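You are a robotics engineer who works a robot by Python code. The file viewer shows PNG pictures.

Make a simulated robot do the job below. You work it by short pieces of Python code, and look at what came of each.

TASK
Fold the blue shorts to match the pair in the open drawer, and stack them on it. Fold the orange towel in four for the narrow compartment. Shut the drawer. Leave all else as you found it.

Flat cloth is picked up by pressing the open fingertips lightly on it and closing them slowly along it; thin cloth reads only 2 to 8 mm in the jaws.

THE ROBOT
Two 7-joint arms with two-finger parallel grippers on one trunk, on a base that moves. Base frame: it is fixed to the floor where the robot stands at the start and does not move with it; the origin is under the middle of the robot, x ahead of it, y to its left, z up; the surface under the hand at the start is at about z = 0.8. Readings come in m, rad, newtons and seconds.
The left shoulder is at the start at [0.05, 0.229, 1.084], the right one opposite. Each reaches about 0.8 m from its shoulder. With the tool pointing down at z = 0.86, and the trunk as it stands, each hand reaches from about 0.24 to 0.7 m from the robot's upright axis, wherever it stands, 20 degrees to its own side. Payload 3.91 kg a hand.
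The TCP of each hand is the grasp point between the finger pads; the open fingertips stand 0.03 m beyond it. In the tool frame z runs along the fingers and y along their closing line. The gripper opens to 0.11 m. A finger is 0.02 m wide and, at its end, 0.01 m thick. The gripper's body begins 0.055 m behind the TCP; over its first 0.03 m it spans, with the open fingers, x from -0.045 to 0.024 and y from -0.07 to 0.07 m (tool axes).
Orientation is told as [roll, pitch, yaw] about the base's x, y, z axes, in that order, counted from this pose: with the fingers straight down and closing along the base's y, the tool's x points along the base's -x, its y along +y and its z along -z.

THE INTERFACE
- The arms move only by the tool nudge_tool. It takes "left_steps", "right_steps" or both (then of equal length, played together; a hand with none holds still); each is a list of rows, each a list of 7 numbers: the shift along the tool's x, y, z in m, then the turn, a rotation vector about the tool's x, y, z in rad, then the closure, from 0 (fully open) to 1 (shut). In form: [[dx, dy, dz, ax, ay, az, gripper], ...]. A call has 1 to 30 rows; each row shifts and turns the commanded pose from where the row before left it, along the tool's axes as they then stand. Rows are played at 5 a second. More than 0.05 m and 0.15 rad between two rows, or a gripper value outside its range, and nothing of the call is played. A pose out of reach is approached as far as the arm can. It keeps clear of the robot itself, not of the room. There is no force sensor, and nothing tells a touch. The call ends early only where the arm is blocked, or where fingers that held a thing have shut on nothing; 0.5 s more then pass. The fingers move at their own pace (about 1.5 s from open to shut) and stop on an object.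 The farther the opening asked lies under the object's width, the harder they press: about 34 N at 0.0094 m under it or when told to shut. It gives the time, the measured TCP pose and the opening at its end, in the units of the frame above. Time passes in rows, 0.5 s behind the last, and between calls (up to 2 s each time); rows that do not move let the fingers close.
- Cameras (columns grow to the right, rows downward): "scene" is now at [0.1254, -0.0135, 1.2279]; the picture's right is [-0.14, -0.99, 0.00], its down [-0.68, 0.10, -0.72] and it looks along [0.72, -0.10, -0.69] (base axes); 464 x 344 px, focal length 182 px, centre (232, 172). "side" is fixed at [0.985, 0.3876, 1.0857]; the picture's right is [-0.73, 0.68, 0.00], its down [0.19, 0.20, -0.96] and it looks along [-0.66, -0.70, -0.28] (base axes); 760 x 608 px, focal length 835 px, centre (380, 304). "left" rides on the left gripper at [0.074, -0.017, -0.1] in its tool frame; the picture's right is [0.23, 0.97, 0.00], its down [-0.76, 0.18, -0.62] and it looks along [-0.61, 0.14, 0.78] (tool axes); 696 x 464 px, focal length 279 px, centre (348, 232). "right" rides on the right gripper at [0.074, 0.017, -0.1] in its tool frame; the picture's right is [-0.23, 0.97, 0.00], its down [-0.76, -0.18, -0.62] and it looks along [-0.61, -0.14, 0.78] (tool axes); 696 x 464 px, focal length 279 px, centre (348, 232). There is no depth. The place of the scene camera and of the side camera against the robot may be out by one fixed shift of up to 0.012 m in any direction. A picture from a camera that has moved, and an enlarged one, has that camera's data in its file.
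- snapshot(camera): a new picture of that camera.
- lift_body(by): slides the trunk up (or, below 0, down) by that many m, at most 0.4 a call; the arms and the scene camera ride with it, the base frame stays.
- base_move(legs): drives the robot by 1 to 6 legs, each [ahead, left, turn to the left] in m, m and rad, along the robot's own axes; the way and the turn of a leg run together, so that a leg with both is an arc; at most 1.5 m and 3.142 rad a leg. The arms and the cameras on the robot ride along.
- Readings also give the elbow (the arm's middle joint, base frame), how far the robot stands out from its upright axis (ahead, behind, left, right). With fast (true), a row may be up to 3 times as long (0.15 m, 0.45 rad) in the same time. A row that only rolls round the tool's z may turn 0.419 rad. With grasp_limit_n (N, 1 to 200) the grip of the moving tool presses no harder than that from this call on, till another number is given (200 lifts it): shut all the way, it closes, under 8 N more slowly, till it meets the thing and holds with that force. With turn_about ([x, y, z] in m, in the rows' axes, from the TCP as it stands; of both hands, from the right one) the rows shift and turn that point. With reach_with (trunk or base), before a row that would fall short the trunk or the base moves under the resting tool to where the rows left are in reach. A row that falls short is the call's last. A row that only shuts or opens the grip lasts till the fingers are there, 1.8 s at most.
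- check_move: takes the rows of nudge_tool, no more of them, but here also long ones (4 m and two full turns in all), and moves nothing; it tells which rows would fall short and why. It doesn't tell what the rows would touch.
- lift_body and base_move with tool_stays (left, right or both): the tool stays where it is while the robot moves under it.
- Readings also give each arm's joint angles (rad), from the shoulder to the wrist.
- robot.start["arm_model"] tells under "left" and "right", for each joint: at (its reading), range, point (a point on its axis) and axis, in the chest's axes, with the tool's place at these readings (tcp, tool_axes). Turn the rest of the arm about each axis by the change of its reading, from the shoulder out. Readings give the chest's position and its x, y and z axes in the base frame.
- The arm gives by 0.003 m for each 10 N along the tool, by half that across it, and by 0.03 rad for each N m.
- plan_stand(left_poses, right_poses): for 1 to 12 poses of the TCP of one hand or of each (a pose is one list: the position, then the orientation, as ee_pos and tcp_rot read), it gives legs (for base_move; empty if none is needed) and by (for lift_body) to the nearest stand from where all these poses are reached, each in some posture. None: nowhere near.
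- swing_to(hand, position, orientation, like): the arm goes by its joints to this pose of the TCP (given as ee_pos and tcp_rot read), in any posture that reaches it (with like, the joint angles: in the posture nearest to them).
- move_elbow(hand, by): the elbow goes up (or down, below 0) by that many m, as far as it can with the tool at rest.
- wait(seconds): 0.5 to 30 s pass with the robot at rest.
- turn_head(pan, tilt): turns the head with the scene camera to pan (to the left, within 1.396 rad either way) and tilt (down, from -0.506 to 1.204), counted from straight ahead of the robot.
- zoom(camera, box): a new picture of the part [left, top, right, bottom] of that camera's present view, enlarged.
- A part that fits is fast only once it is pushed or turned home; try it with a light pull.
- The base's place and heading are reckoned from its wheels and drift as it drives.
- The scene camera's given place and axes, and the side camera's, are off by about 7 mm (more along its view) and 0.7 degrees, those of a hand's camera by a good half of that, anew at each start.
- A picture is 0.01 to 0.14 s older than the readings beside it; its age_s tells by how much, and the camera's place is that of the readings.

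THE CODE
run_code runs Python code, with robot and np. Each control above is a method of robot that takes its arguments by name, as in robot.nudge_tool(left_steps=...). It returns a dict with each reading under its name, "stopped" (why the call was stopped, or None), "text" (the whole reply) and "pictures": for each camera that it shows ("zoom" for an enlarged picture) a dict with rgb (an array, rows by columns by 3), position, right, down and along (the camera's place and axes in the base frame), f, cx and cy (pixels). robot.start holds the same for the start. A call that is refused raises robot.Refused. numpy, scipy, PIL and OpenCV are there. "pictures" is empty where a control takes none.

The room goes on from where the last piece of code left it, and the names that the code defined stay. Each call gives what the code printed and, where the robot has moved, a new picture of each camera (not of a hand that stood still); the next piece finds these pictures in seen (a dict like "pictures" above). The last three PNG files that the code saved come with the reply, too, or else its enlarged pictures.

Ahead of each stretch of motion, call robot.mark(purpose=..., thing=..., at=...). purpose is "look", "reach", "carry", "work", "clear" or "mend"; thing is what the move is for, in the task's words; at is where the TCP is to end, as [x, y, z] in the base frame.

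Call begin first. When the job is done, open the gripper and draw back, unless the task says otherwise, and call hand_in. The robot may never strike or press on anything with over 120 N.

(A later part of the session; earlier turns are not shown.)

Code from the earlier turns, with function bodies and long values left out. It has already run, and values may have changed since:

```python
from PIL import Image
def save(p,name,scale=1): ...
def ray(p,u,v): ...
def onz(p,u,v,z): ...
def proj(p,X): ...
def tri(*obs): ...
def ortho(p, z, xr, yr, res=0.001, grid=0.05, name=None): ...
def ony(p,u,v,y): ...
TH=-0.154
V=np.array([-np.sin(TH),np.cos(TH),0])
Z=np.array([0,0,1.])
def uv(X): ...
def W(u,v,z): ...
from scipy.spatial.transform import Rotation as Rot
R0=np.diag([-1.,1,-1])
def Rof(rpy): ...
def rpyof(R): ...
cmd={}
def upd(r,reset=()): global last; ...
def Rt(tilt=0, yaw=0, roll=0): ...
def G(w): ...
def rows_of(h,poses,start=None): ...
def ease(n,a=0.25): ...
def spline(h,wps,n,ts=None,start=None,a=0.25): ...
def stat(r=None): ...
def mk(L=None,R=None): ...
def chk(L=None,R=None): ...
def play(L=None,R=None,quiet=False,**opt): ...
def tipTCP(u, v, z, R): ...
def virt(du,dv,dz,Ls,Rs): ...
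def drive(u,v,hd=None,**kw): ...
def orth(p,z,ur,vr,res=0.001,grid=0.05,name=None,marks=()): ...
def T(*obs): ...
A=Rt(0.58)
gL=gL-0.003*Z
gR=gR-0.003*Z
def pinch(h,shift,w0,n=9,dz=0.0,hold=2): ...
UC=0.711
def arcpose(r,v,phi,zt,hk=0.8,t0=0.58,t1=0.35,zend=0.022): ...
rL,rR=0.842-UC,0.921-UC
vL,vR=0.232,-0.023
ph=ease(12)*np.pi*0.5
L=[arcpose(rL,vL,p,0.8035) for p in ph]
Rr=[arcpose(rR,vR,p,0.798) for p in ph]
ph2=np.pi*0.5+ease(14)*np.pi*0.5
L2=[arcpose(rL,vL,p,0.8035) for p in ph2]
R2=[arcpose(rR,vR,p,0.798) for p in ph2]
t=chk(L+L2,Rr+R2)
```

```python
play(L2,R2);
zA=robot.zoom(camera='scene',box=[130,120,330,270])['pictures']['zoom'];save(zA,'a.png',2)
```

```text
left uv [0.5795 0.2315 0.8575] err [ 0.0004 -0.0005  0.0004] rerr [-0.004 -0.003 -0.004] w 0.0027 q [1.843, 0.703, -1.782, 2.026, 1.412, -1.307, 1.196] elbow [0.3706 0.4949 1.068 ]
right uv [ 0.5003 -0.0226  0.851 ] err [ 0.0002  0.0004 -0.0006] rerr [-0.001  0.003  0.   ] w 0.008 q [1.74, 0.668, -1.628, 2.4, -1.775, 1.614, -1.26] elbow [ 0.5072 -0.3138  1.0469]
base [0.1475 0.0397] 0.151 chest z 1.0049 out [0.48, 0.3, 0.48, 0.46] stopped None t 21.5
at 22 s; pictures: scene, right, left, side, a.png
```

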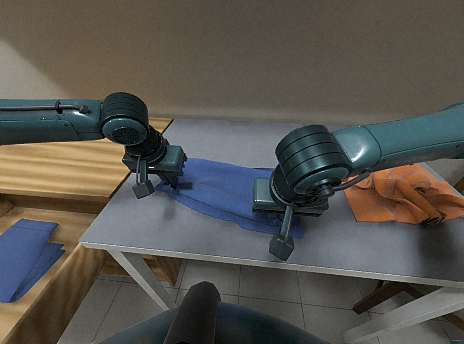

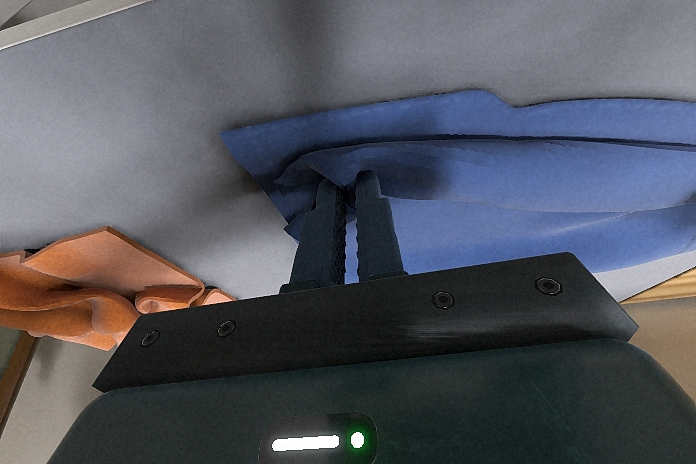

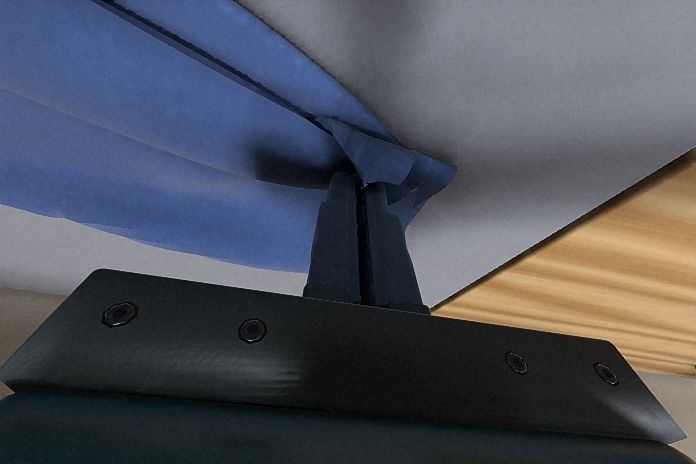

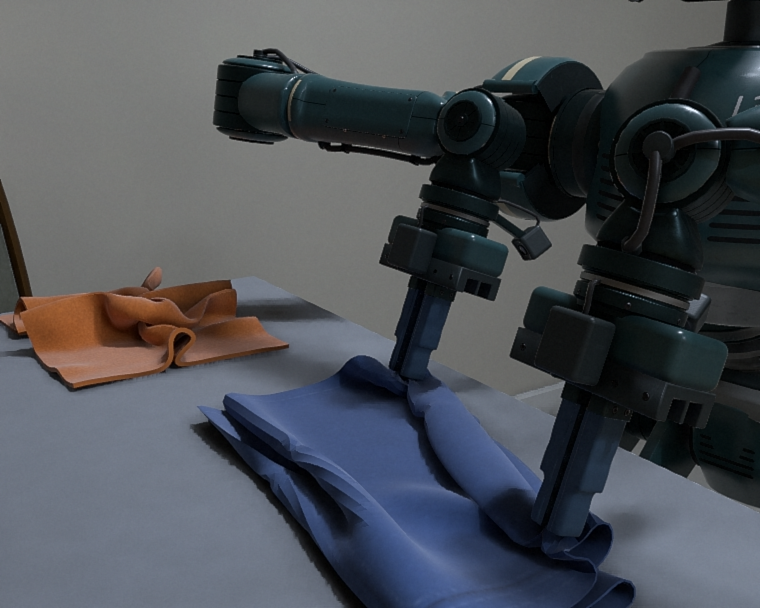

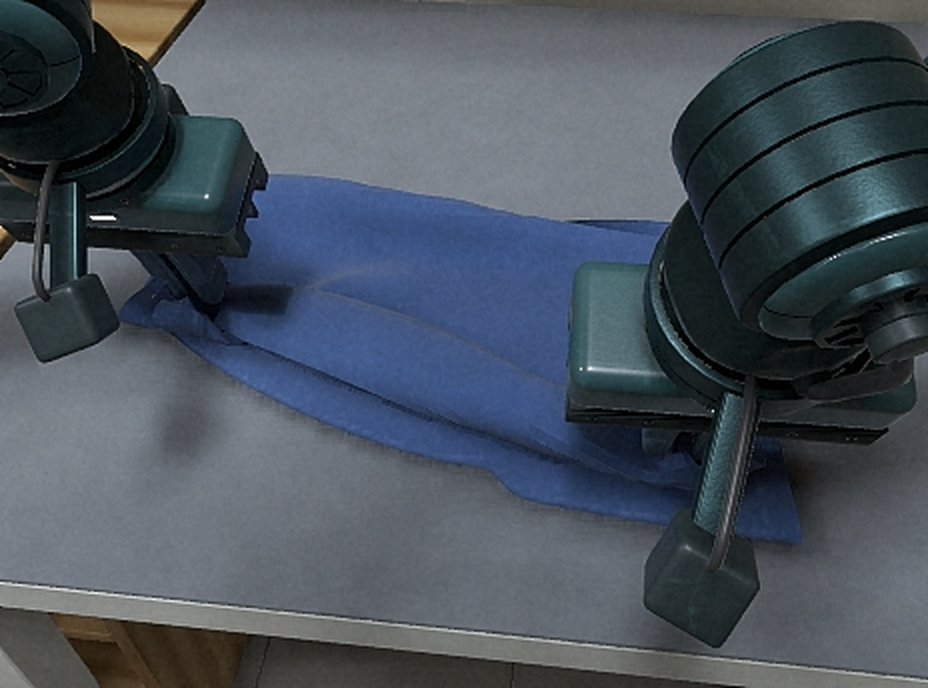

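```python
S3=dict(seen)
zs=robot.zoom(camera='side',box=[180,330,660,608])['pictures']['zoom']
def bright(p,name,scale=1,gam=0.7):
    a=np.asarray(p['rgb']).astype(float)/255
    im=Image.fromarray((255*a**gam).astype(np.uint8))
    if scale!=1: im=im.resize((int(im.width*scale),int(im.height*scale)),Image.LANCZOS)
    im.save(name)
bright(zs,'a.png',1.5)
bright(robot.zoom(camera='right',box=[200,60,696,320])['pictures']['zoom'],'b.png',1.5)
bright(robot.zoom(camera='left',box=[100,20,500,300])['pictures']['zoom'],'c.png',1.5)
```

```text
at 22 s; pictures: a.png, b.png, c.png
```

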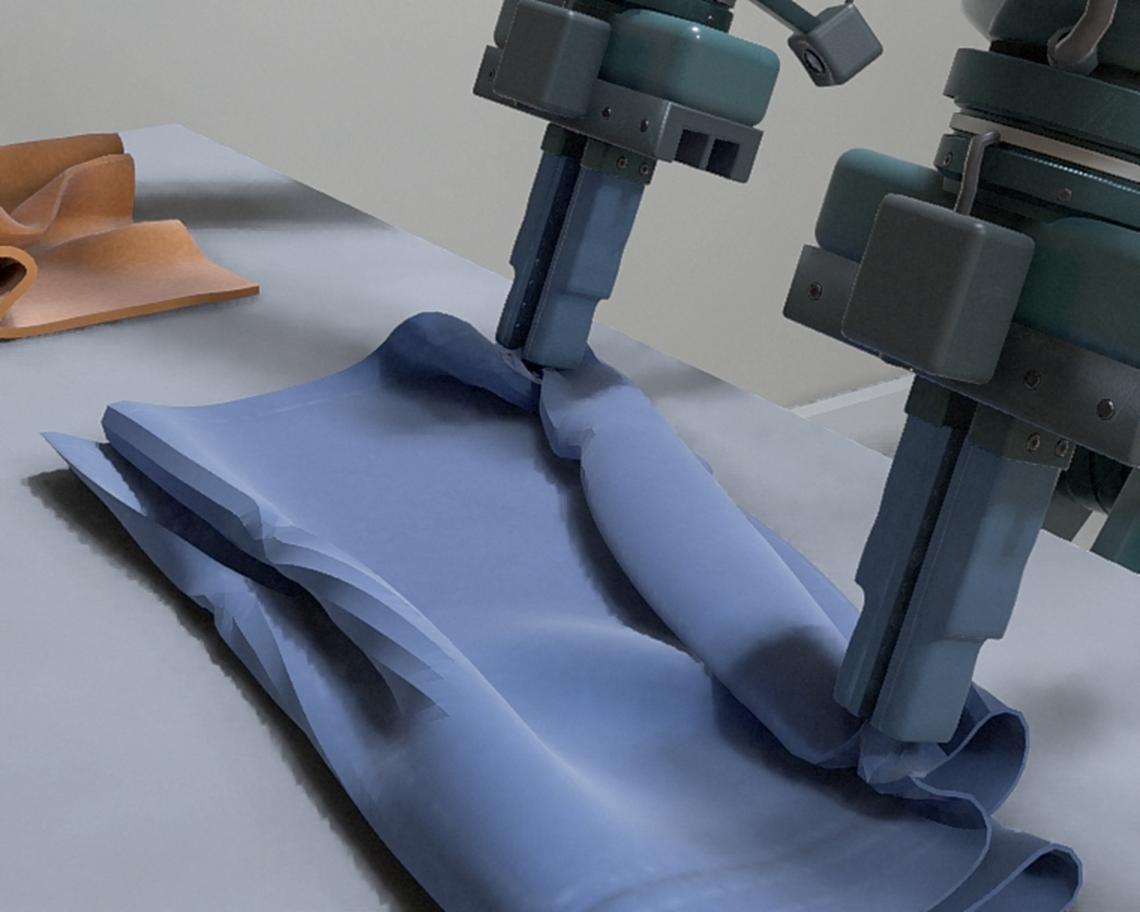

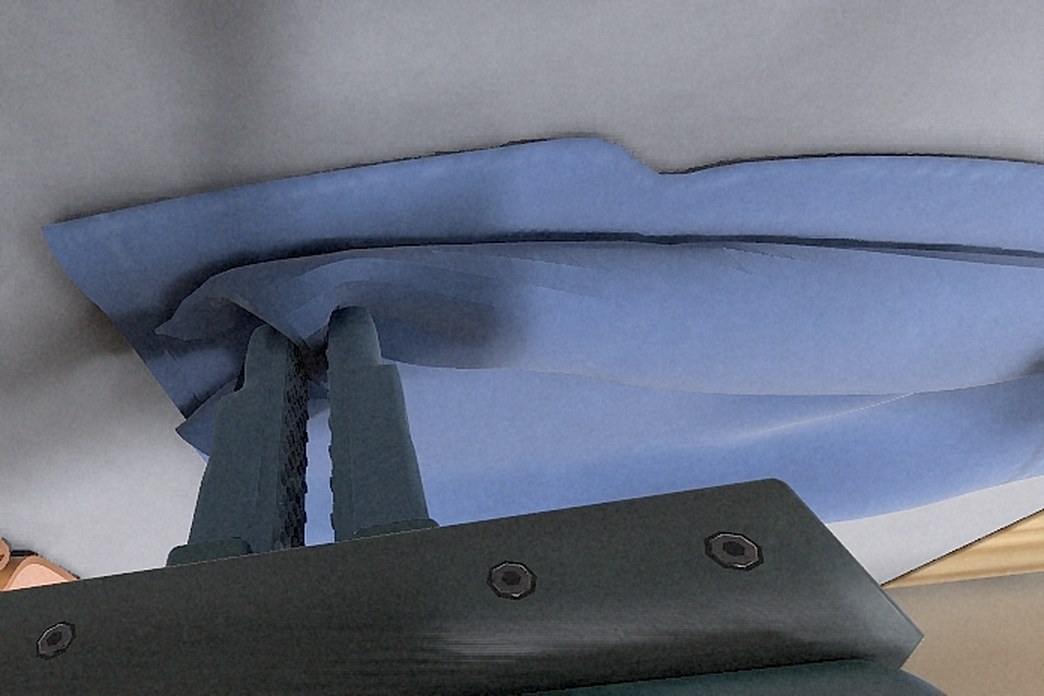

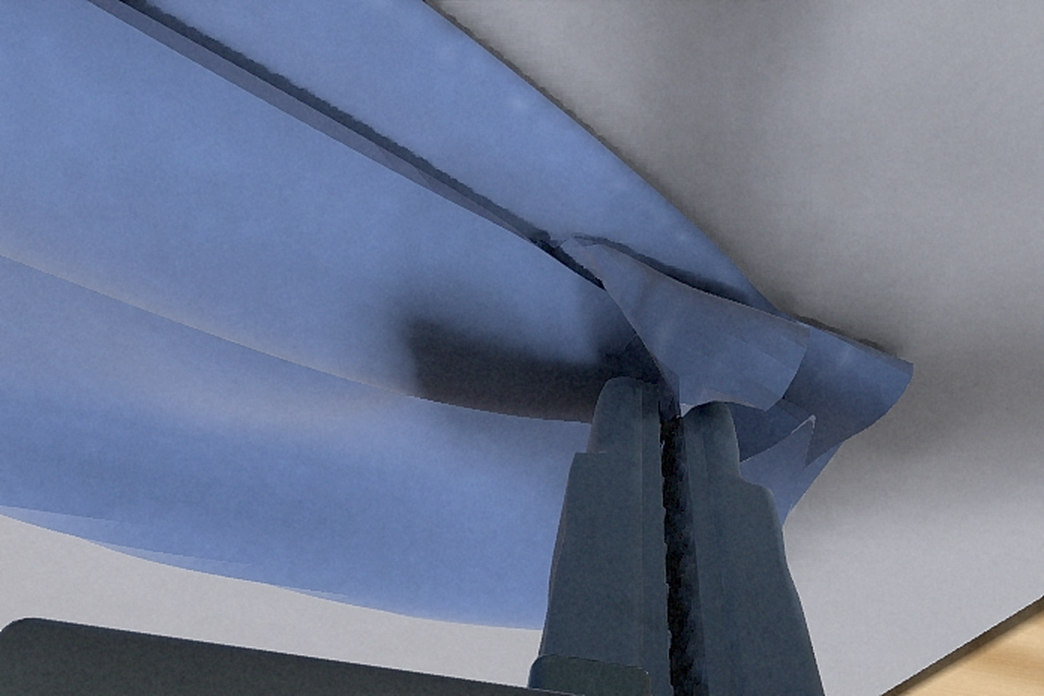

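```python
pL,RL,_=cmd['left'];pR,RR,_=cmd['right']
L=[(pL+W(-0.002,0.002,0.002),RL,G(0.014)),(pL+W(-0.004,0.005,0.006),RL,G(0.026))]
Rr=[(pR+W(-0.002,-0.002,0.002),RR,G(0.018)),(pR+W(-0.003,-0.005,0.006),RR,G(0.03))]
L+=[(L[-1][0]+W(0,0.002,0.004),RL,G(0.03))];Rr+=[(Rr[-1][0]+W(0,-0.002,0.004),RR,G(0.034))]
L+=spline('left',[(pL+W(-0.005,0.02,0.06),RL,G(0.04)),(W(0.60,0.33,0.96),Rt(0.3),G(0.06))],9,start=L[-1])
Rr+=spline('right',[(pR+W(-0.003,-0.02,0.06),RR,G(0.04)),(W(0.56,-0.12,0.96),Rt(0.3),G(0.06))],9,start=Rr[-1])
t=chk(L,Rr)
if 'every row' in t:
    robot.mark(purpose='clear',thing='the blue shorts',at=list(Rr[-1][0]))
    play(L,Rr)
    zA=robot.zoom(camera='scene',box=[130,120,330,270])['pictures']['zoom'];bright(zA,'a.png',2)
```

```text
left_steps 12 max step 0.0219 0.014
right_steps 12 max step 0.0255 0.013
every row is in reach
left uv [0.6006 0.3302 0.9605] err [0.0006 0.0002 0.0005] rerr [-0.004 -0.001 -0.001] w 0.0589 q [2.007, 0.869, -1.698, 1.799, 1.682, -1.491, 0.773] elbow [0.3199 0.5264 1.0939]
right uv [ 0.56   -0.1199  0.9597] err [ 0.      0.0001 -0.0003] rerr [0.004 0.    0.005] w 0.0608 q [1.904, 1.025, -1.435, 2.208, -1.468, 1.731, -1.808] elbow [ 0.4351 -0.4037  1.0658]
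base [0.1475 0.0397] 0.151 chest z 1.0055 out [0.52, 0.3, 0.52, 0.54] stopped None t 24.7
at 25 s; pictures: scene, right, left, side, a.png
```

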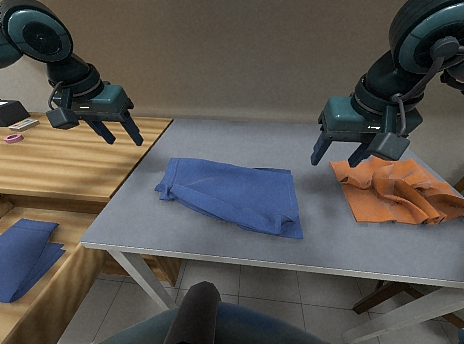

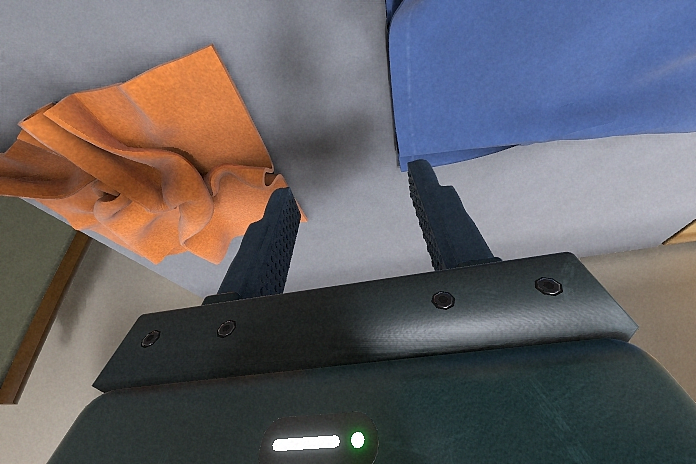

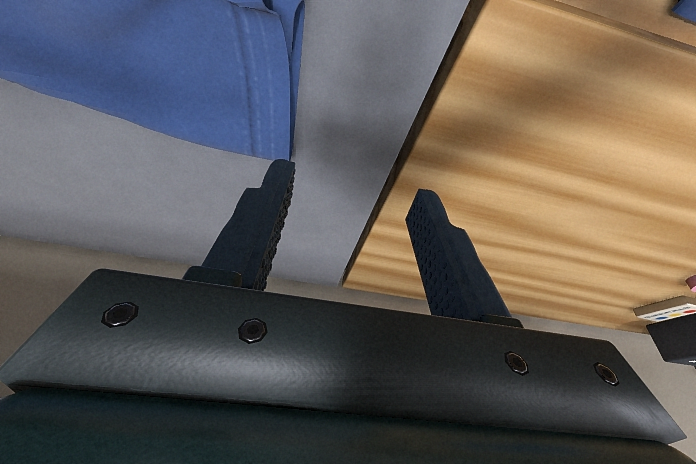

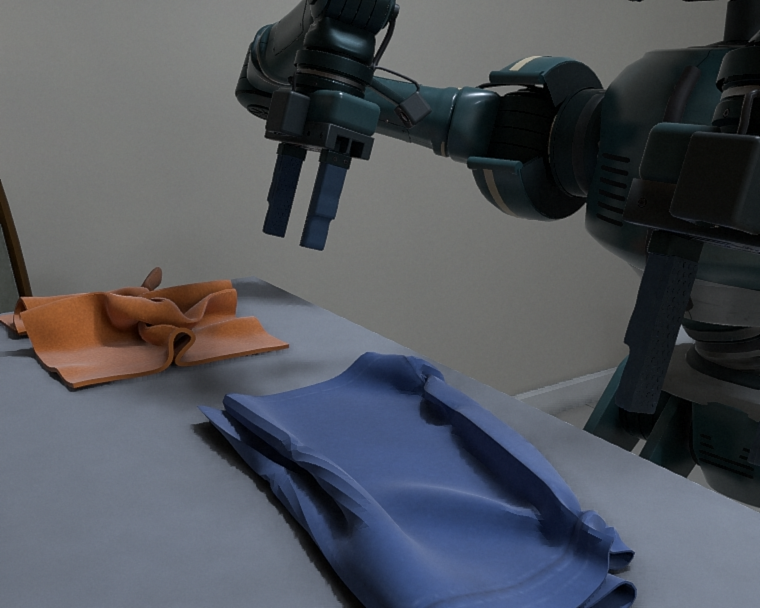

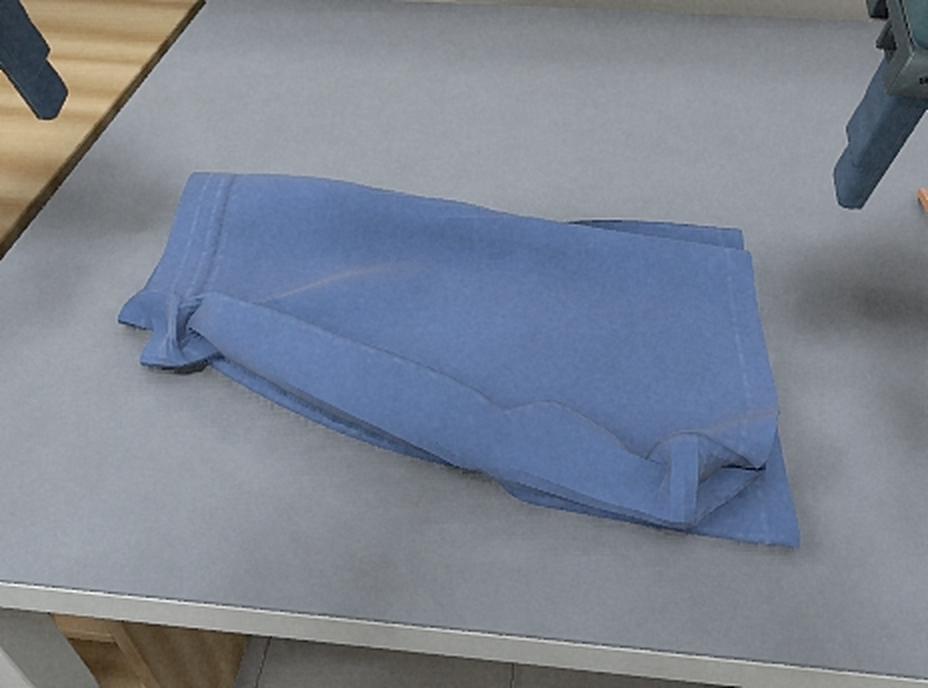

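```python
S4=dict(seen)
zs=robot.zoom(camera='side',box=[300,330,660,608])['pictures']['zoom'];bright(zs,'a.png',1.5)
zA=robot.zoom(camera='scene',box=[145,150,315,250])['pictures']['zoom']
im=orth(zA,0.812,(0.42,0.78),(-0.12,0.33),0.0005);Image.fromarray((255*(im/255)**0.7).astype(np.uint8)).save('b.png')
zB=robot.zoom(camera='scene',box=[235,190,313,248])['pictures']['zoom'];bright(zB,'c.png',2)
```

```text
at 25 s; pictures: a.png, b.png, c.png
```

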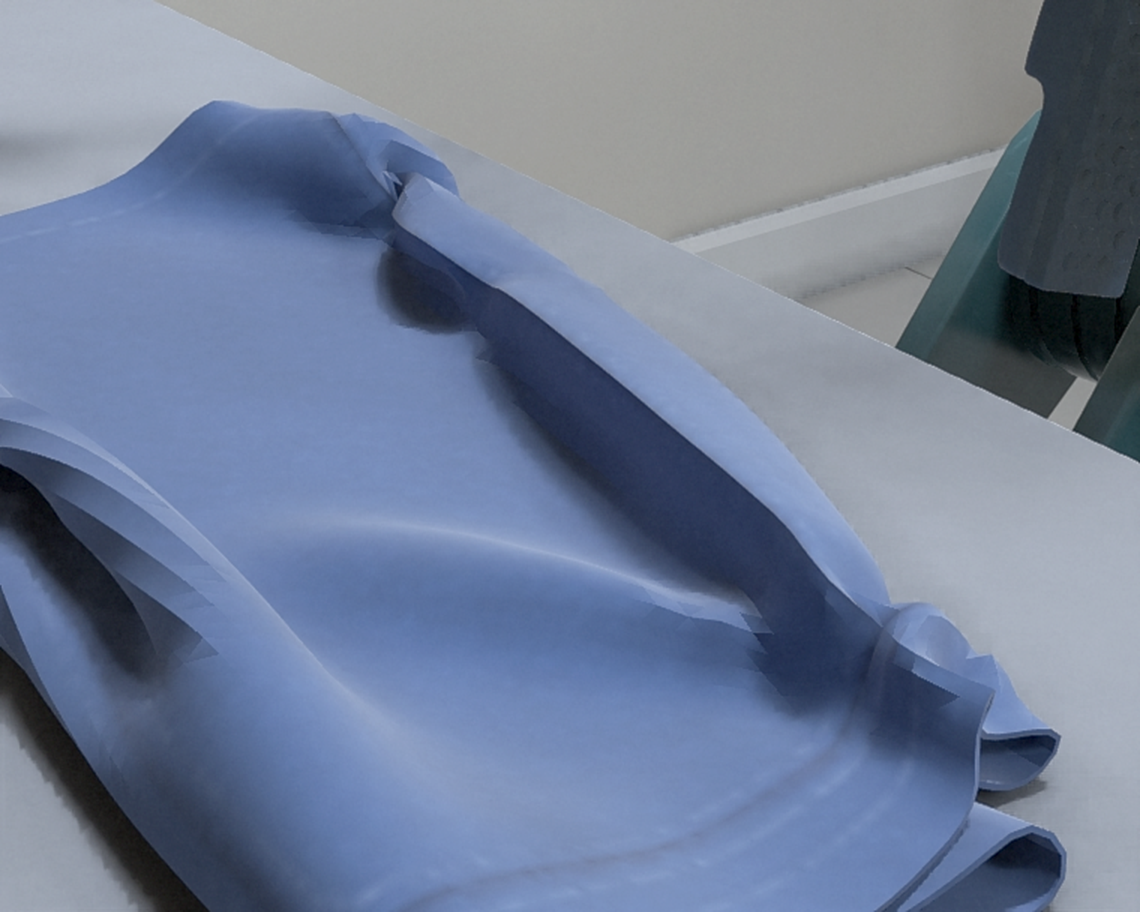

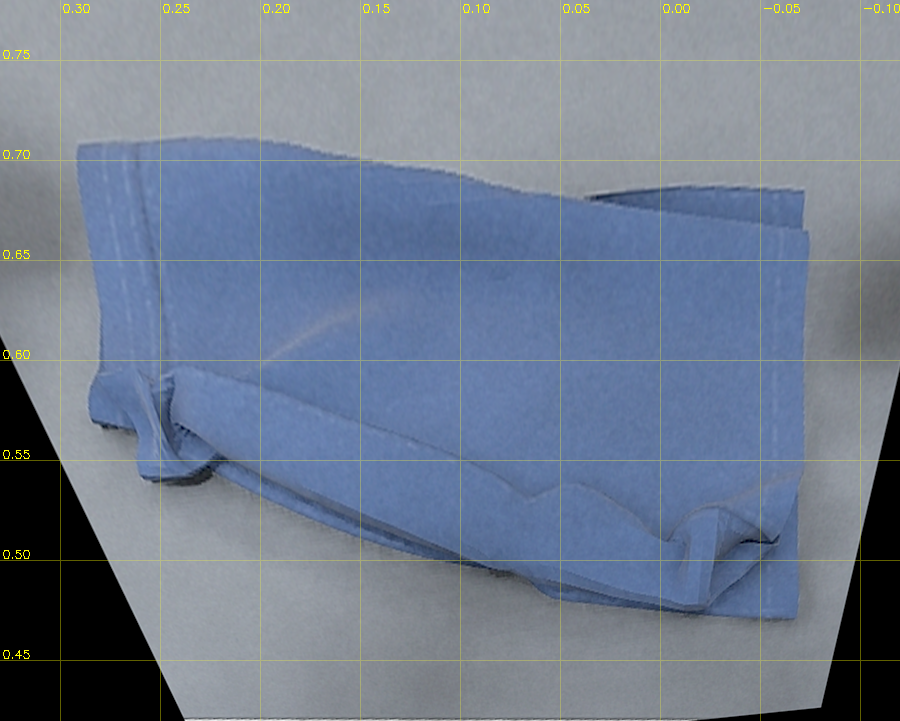

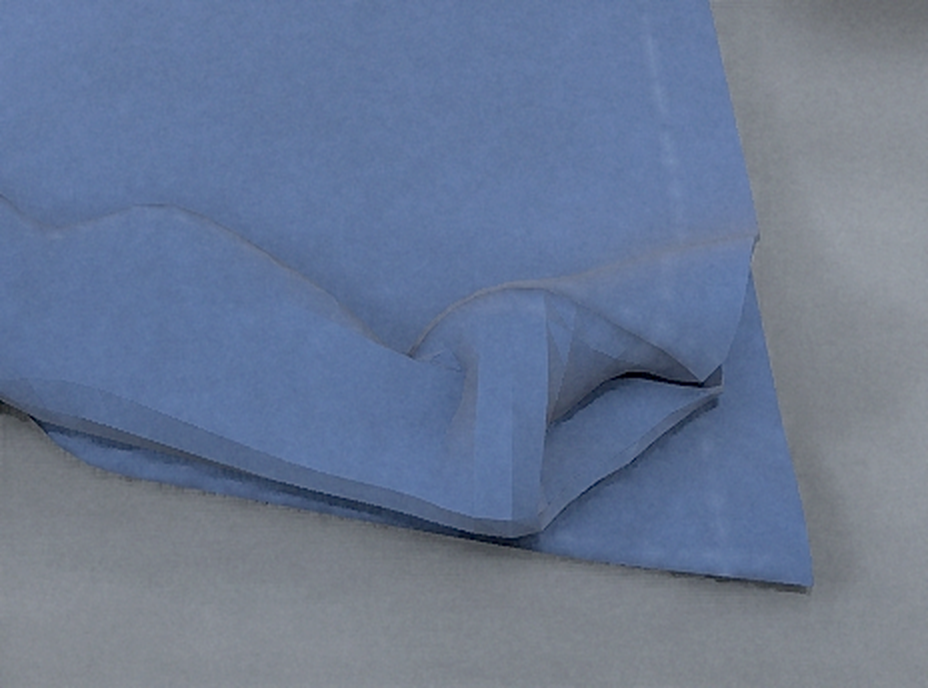

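```python
zC=robot.zoom(camera='scene',box=[140,160,218,218])['pictures']['zoom'];bright(zC,'a.png',2)
zD=robot.zoom(camera='side',box=[530,490,660,608])['pictures']['zoom'];bright(zD,'b.png',1.2,0.6)
zE=robot.zoom(camera='side',box=[335,325,465,430])['pictures']['zoom'];bright(zE,'c.png',1.2,0.6)
```

```text
at 25 s; pictures: a.png, b.png, c.png
```

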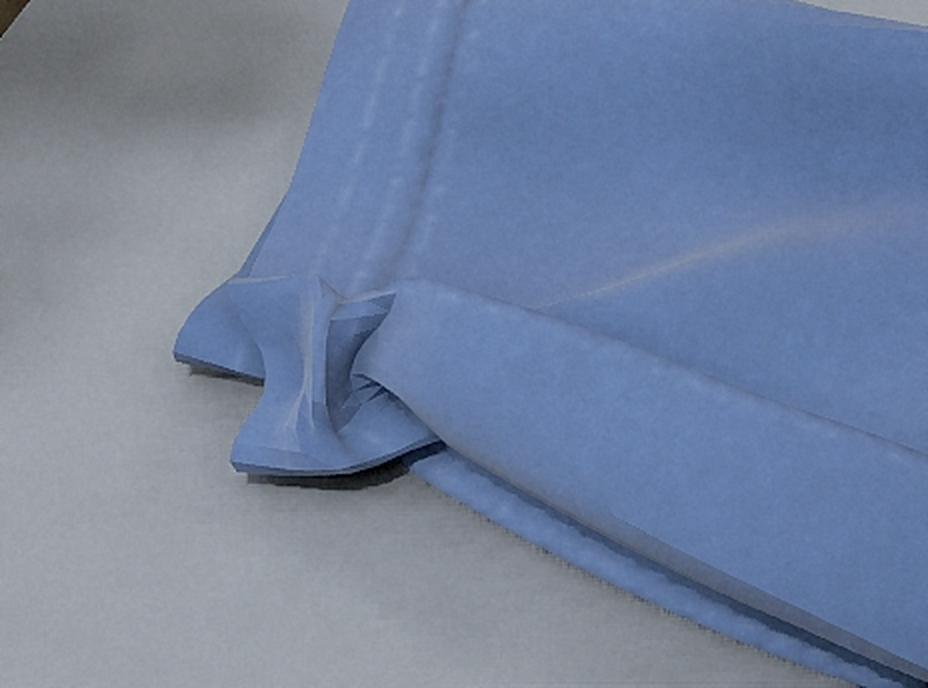

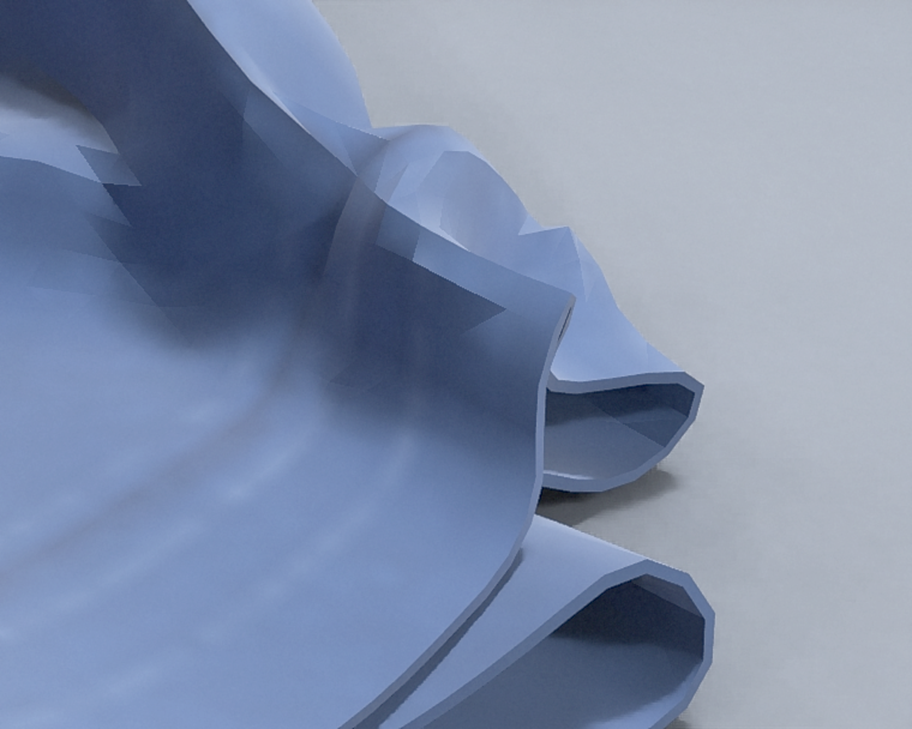

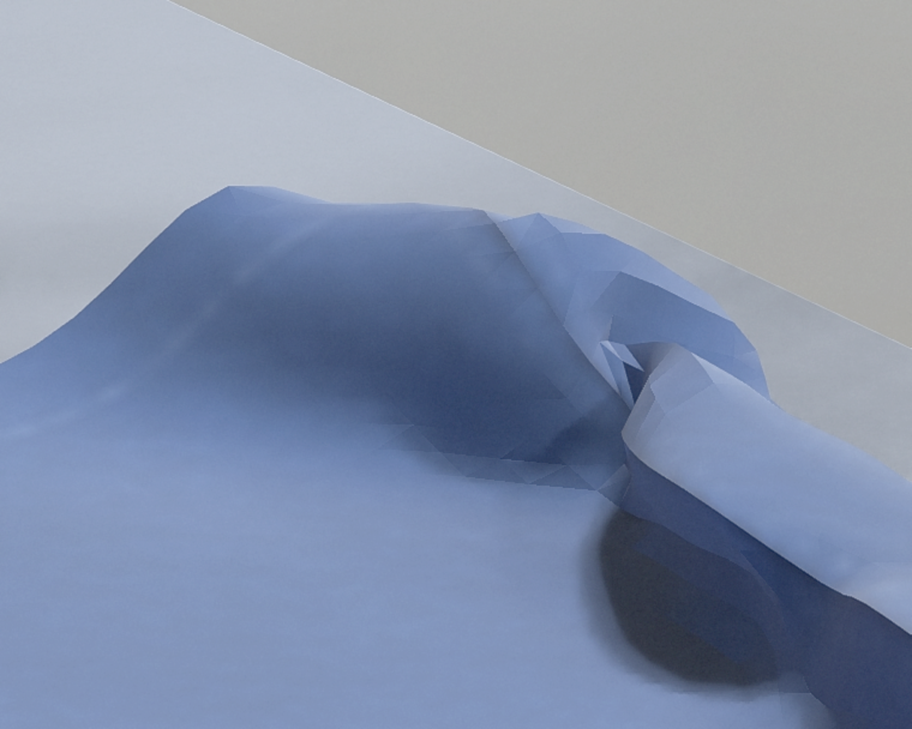

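```python
print('waist seam top',T((zC,116,141),(zD,574/1.2,297/1.2)))
print('F2 loop',T((zC,233/2,462/2),(zD,702/1.2,386/1.2)))
print('lower corner',T((zC,175/2,352/2),(zD,713/1.2,615/1.2)))
print('ridge .235',T((zC,405/2,280/2),(zD,300/1.2,125/1.2)))
print('hem hump',T((zB,755/2,237/2),(zE,230/1.2,186/1.2)))
print('pleat far',T((zB,545/2,290/2),(zE,485/1.2,210/1.2)),T((zB,545/2,290/2),(zE,540/1.2,213/1.2)))
print('ridge notch',T((zB,55/2,232/2),(zs,497/1.5,288/1.5)))
print('ridge bump',T((zB,165/2,205/2),(zE,628/1.2,445/1.2)))
print('inner hem corner lower',T((S4['scene'],290.3,169.8),(S4['side'],199,406),(S4['right'],400,171)))
for zz_ in (0.81,0.82,0.83): print('hem corner',uv(onz(zB,360,192,zz_)))
```

```text
waist seam top (array([0.5748, 0.2675, 0.8315]), array([0.0005, 0.0005]))
F2 loop (array([0.5459, 0.2611, 0.8085]), array([0.001, 0.001]))
lower corner (array([0.5744, 0.2858, 0.8087]), array([0.0011, 0.0011]))
ridge .235 (array([0.576 , 0.2322, 0.8331]), array([0.0017, 0.0017]))
hem hump (array([ 0.524 , -0.0615,  0.8361]), array([0.0005, 0.0005]))
pleat far (array([ 0.5082, -0.0237,  0.8393]), array([0.0017, 0.0017])) (array([ 0.5045, -0.0211,  0.8408]), array([0.0012, 0.0012]))
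ridge notch (array([0.5223, 0.0641, 0.8228]), array([0.0005, 0.0005]))
ridge bump (array([0.5295, 0.0399, 0.8315]), array([0.0055, 0.0055]))
inner hem corner lower (array([ 0.6806, -0.0737,  0.8147]), array([0.0037, 0.0013, 0.0036]))
hem corner [ 0.5107 -0.0595  0.81  ]
hem corner [ 0.5038 -0.0561  0.82  ]
hem corner [ 0.4969 -0.0528  0.83  ]
at 25 s; pictures: none, as the robot has not moved
```

```python
def Rq(tu=0,yaw=0,tv=0):
    # fingers lean toward +u by tu, toward +v by tv (applied after the yaw about the tool's own axis)
    return Rot.from_euler('z',TH).as_matrix()@Rot.from_euler('y',-tu).as_matrix()@Rot.from_euler('x',tv).as_matrix()@Rot.from_euler('z',yaw).as_matrix()@R0
def TP(u,v,z,R,g=1.0): return (W(u,v,z)-R@np.array([0,0,0.03]),R,g)
Y=-np.pi/2
print(Rq(0.5,Y).round(2),uv(Rq(0,Y)[:,0]),uv(Rq(0,0,0.3)[:,2]))
def seqs(tp=0.1,ta=0.7,te=0.75):
    Ls=[TP(0.575,0.258,0.88,Rq(tp,Y/2)),TP(0.575,0.258,0.86,Rq(tp,Y)),TP(0.575,0.258,0.82,Rq(tp,Y)),TP(0.63,0.27,0.90,Rq(ta/2,Y)),TP(0.72,0.277,0.94,Rq(ta,Y)),TP(0.63,0.277,0.90,Rq(te,Y)),TP(0.585,0.277,0.82,Rq(te,Y))]
    Rs=[TP(0.515,-0.048,0.88,Rq(tp,Y/2)),TP(0.515,-0.048,0.86,Rq(tp,Y)),TP(0.515,-0.048,0.815,Rq(tp,Y)),TP(0.59,-0.055,0.95,Rq(ta/2,Y)),TP(0.72,-0.063,1.025,Rq(ta,Y)),TP(0.56,-0.063,0.95,Rq(te,Y)),TP(0.487,-0.063,0.815,Rq(te,Y))]
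    return Ls,Rs
for du,dv,dz in ((-0.08,0.04,0.0),(-0.1,0.04,0.06),(-0.08,0.04,0.06),(-0.06,0.06,0.06),(0,0,0)):
    print(du,dv,dz,virt(du,dv,dz,*seqs())[:330],'\n')
```

```text
[[ 0.15  0.87  0.47]
 [ 0.99 -0.13 -0.07]
 [-0.    0.48 -0.88]] [-0.  1.  0.] [-0.      0.2955 -0.9553]
-0.08 0.04 0.0 right hand would fall short: row 7 (row 7: joint 4 at its end (1 is at the shoulder); short by 0.055 m and 0.0 rad; the last pose is in reach with the trunk moved by 0.1 m; with reach_with the robot looks for a place from which the rows are in reach) 

-0.1 0.04 0.06 every row is in reach 

-0.08 0.04 0.06 right hand would fall short: row 7 (row 7: joint 4 at its end (1 is at the shoulder); short by 0.039 m and 0.0 rad; the last pose is in reach with the trunk moved by 0.05 m; with reach_with the robot looks for a place from which the rows are in reach) 

-0.06 0.06 0.06 right hand would fall short: row 7 (row 7: joint 4 at its end (1 is at the shoulder); short by 0.111 m and 0.0 rad; the last pose is in reach with the trunk moved by 0.1 m; with reach_with the robot looks for a place from which the rows are in reach) 

0 0 0 right hand would fall short: row 7 (row 7: joint 4 at its end (1 is at the shoulder); short by 0.138 m and 0.0 rad; the last pose is in reach with the trunk moved by 0.15 m; with reach_with the robot looks for a place from which the rows are in reach)
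at 25 s; pictures: scene, side
```

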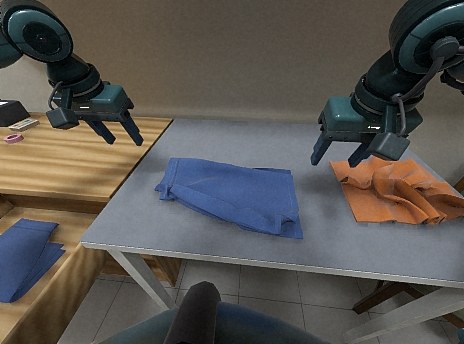

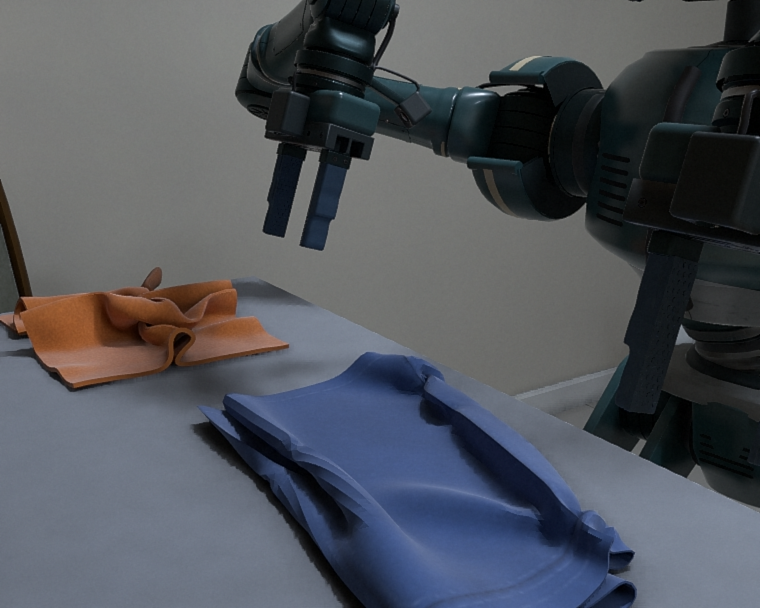

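```python
print(virt(-0.108,0.04,0.07,*seqs())[:200])
robot.mark(purpose='mend',thing='the curled side edge of the blue shorts',at=list(W(0.515,-0.048,0.895)))
r=drive(0.04,0.08)
r=robot.lift_body(by=0.07);upd(r,('left','right'))
Rp=Rq(0.0,Y)
L=spline('left',[TP(0.575,0.258,0.865,Rp,G(0.04))],15)
Rr=spline('right',[TP(0.518,-0.048,0.865,Rp,G(0.055))],15)
t=chk(L,Rr)
if 'every row' in t: play(L,Rr)
```

```text
every row is in reach
left uv [0.492  0.3694 0.9604] err [0. 0. 0.] rerr [0. 0. 0.] w 0.0589 q [2.007, 0.869, -1.698, 1.799, 1.682, -1.491, 0.775] elbow [0.2118 0.5652 1.0941]
right uv [ 0.4512 -0.0802  0.96  ] err [0. 0. 0.] rerr [0. 0. 0.] w 0.0608 q [1.904, 1.025, -1.435, 2.208, -1.47, 1.731, -1.806] elbow [ 0.3266 -0.3641  1.0662]
base [0.0411 0.0799] 0.153 chest z 1.0054 out [0.52, 0.3, 0.52, 0.54] stopped None t 26.1
left_steps 15 max step 0.0157 0.129
right_steps 15 max step 0.0125 0.13
every row is in reach
left uv [0.5745 0.258  0.8949] err [-0.0005 -0.     -0.0001] rerr [ 0.001 -0.002  0.002] w 0.0414 q [1.681, 0.321, -1.728, 1.203, 1.71, -1.496, -0.857] elbow [0.3348 0.4384 1.105 ]
right uv [ 0.5179 -0.0476  0.895 ] err [-0.0001  0.0004  0.    ] rerr [-0.002 -0.002 -0.   ] w 0.0547 q [1.625, 0.819, -1.609, 1.82, -1.538, 1.564, -0.415] elbow [ 0.3775 -0.3138  1.0868]
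base [0.0406 0.0801] 0.153 chest z 1.0752 out [0.62, 0.3, 0.38, 0.5] stopped None t 31.0
at 31 s; pictures: scene, right, left, side
```

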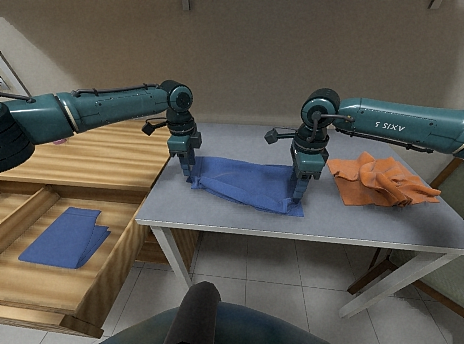

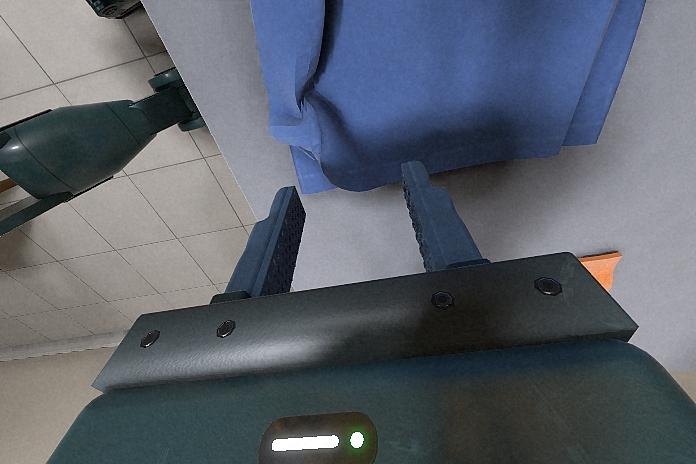

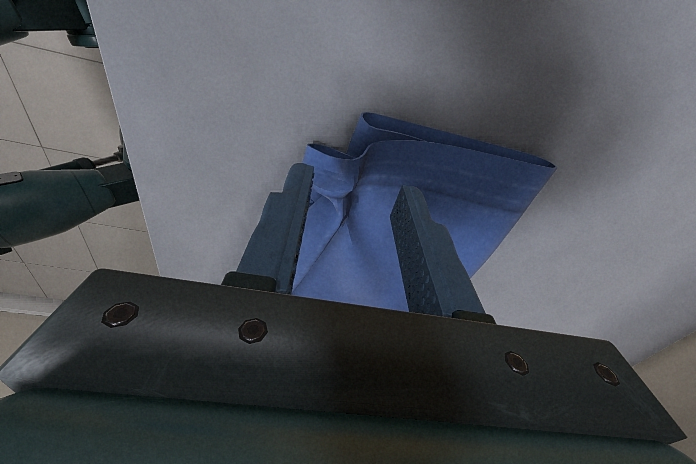

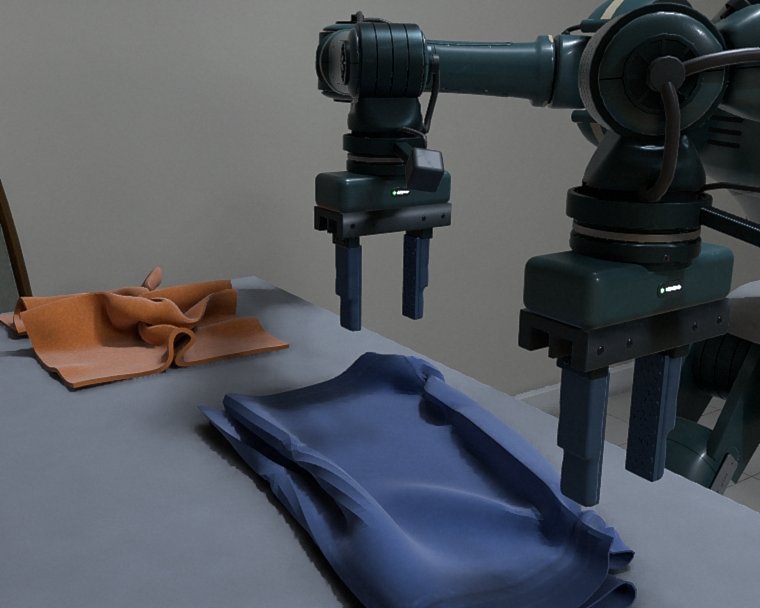

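```python
S5=dict(seen)
zR=robot.zoom(camera='right',box=[250,80,430,220])['pictures']['zoom'];bright(zR,'a.png',1.4)
zL=robot.zoom(camera='left',box=[280,95,460,235])['pictures']['zoom'];bright(zL,'b.png',1.4,0.6)
print('base pod',[uv(onz(S5['right'],200,110,z_)) for z_ in (0.05,0.15)],[uv(onz(S5['right'],140,8,z_)) for z_ in (0.05,0.15)])
print('left: pods',[uv(onz(S5['left'],95,30,z_)) for z_ in (0.05,0.15)])
print('waist seam',T((S5['left'],357,160),(zD,574/1.2,297/1.2)),uv(onz(S5['left'],357,160,0.832)))
print('hem lower corner',uv(onz(S5['right'],301,194,0.80)),'inner',uv(onz(S5['right'],597,143,0.808)))
print('waist lower',uv(onz(S5['left'],362,115,0.808)),'spine',uv(onz(S5['left'],555,166,0.808)))
```

```text
base pod [array([ 0.0165, -0.1121,  0.05  ]), array([ 0.0713, -0.0973,  0.15  ])] [array([0.0027, 0.1531, 0.05  ]), array([0.059 , 0.1398, 0.15  ])]
left: pods [array([-0.106 ,  0.1311,  0.05  ]), array([-0.0358,  0.1523,  0.15  ])]
waist seam (array([0.5783, 0.266 , 0.8343]), array([0.0033, 0.0033])) [0.58   0.2616 0.832 ]
hem lower corner [ 0.4717 -0.0773  0.8   ] inner [ 0.6843 -0.0809  0.808 ]
waist lower [0.5788 0.2818 0.808 ] spine [0.7233 0.2795 0.808 ]
at 31 s; pictures: a.png, b.png
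```

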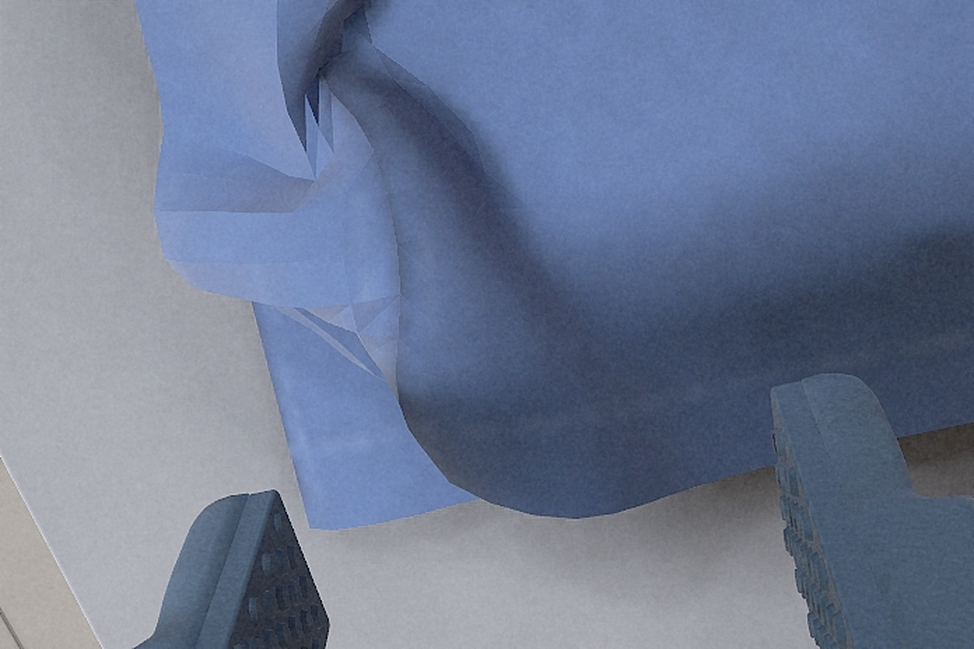

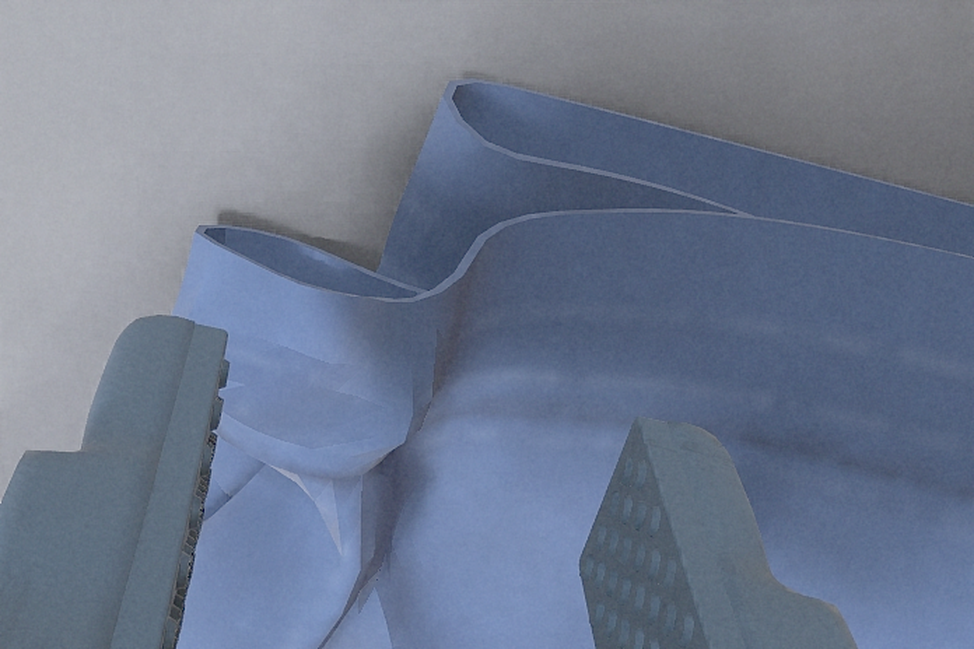

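```python
for z_ in (0.82,0.825,0.83): print(uv(onz(S5['right'],324,10,z_)),uv(onz(S5['right'],324,35,z_)),uv(onz(zB,165/2,205/2,z_+0.005)))
L=spline('left',[TP(0.579,0.254,0.86,Rp,G(0.036)),TP(0.579,0.254,0.819,Rp,G(0.036))],9,ts=[0,0.5,1])
Rr=spline('right',[TP(0.521,0.028,0.848,Rp,G(0.044)),TP(0.521,0.033,0.810,Rp,G(0.044))],9,ts=[0,0.55,1])
t=chk(L,Rr)
if 'every row' in t:
    robot.mark(purpose='mend',thing='the side seam of the blue shorts',at=list(Rr[-1][0]))
    play(L,Rr)
    bright(robot.zoom(camera='side',box=[300,330,660,608])['pictures']['zoom'],'a.png',1.3)
```

```text
[0.5234 0.0297 0.82  ] [0.5206 0.0201 0.82  ] [0.5294 0.0435 0.825 ]
[0.5237 0.0297 0.825 ] [0.521  0.0203 0.825 ] [0.5255 0.0437 0.83  ]
[0.5241 0.0296 0.83  ] [0.5214 0.0205 0.83  ] [0.5216 0.0439 0.835 ]
left_steps 9 max step 0.0129 0.0
right_steps 9 max step 0.0228 0.0
every row is in reach
left uv [0.5786 0.2541 0.8492] err [-0.0004  0.0001  0.0002] rerr [ 0.001 -0.     0.002] w 0.0357 q [1.599, 0.295, -1.745, 1.164, 1.66, -1.429, -0.862] elbow [0.3399 0.4313 1.0801]
right uv [0.5206 0.033  0.8405] err [-0.0004  0.      0.0005] rerr [-0.004  0.003 -0.001] w 0.0441 q [1.545, 0.567, -1.676, 1.681, -1.607, 1.459, -0.3] elbow [ 0.4133 -0.2445  1.0649]
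base [0.0406 0.0801] 0.153 chest z 1.0749 out [0.62, 0.3, 0.37, 0.44] stopped None t 33.2
at 33 s; pictures: scene, right, left, side, a.png
```

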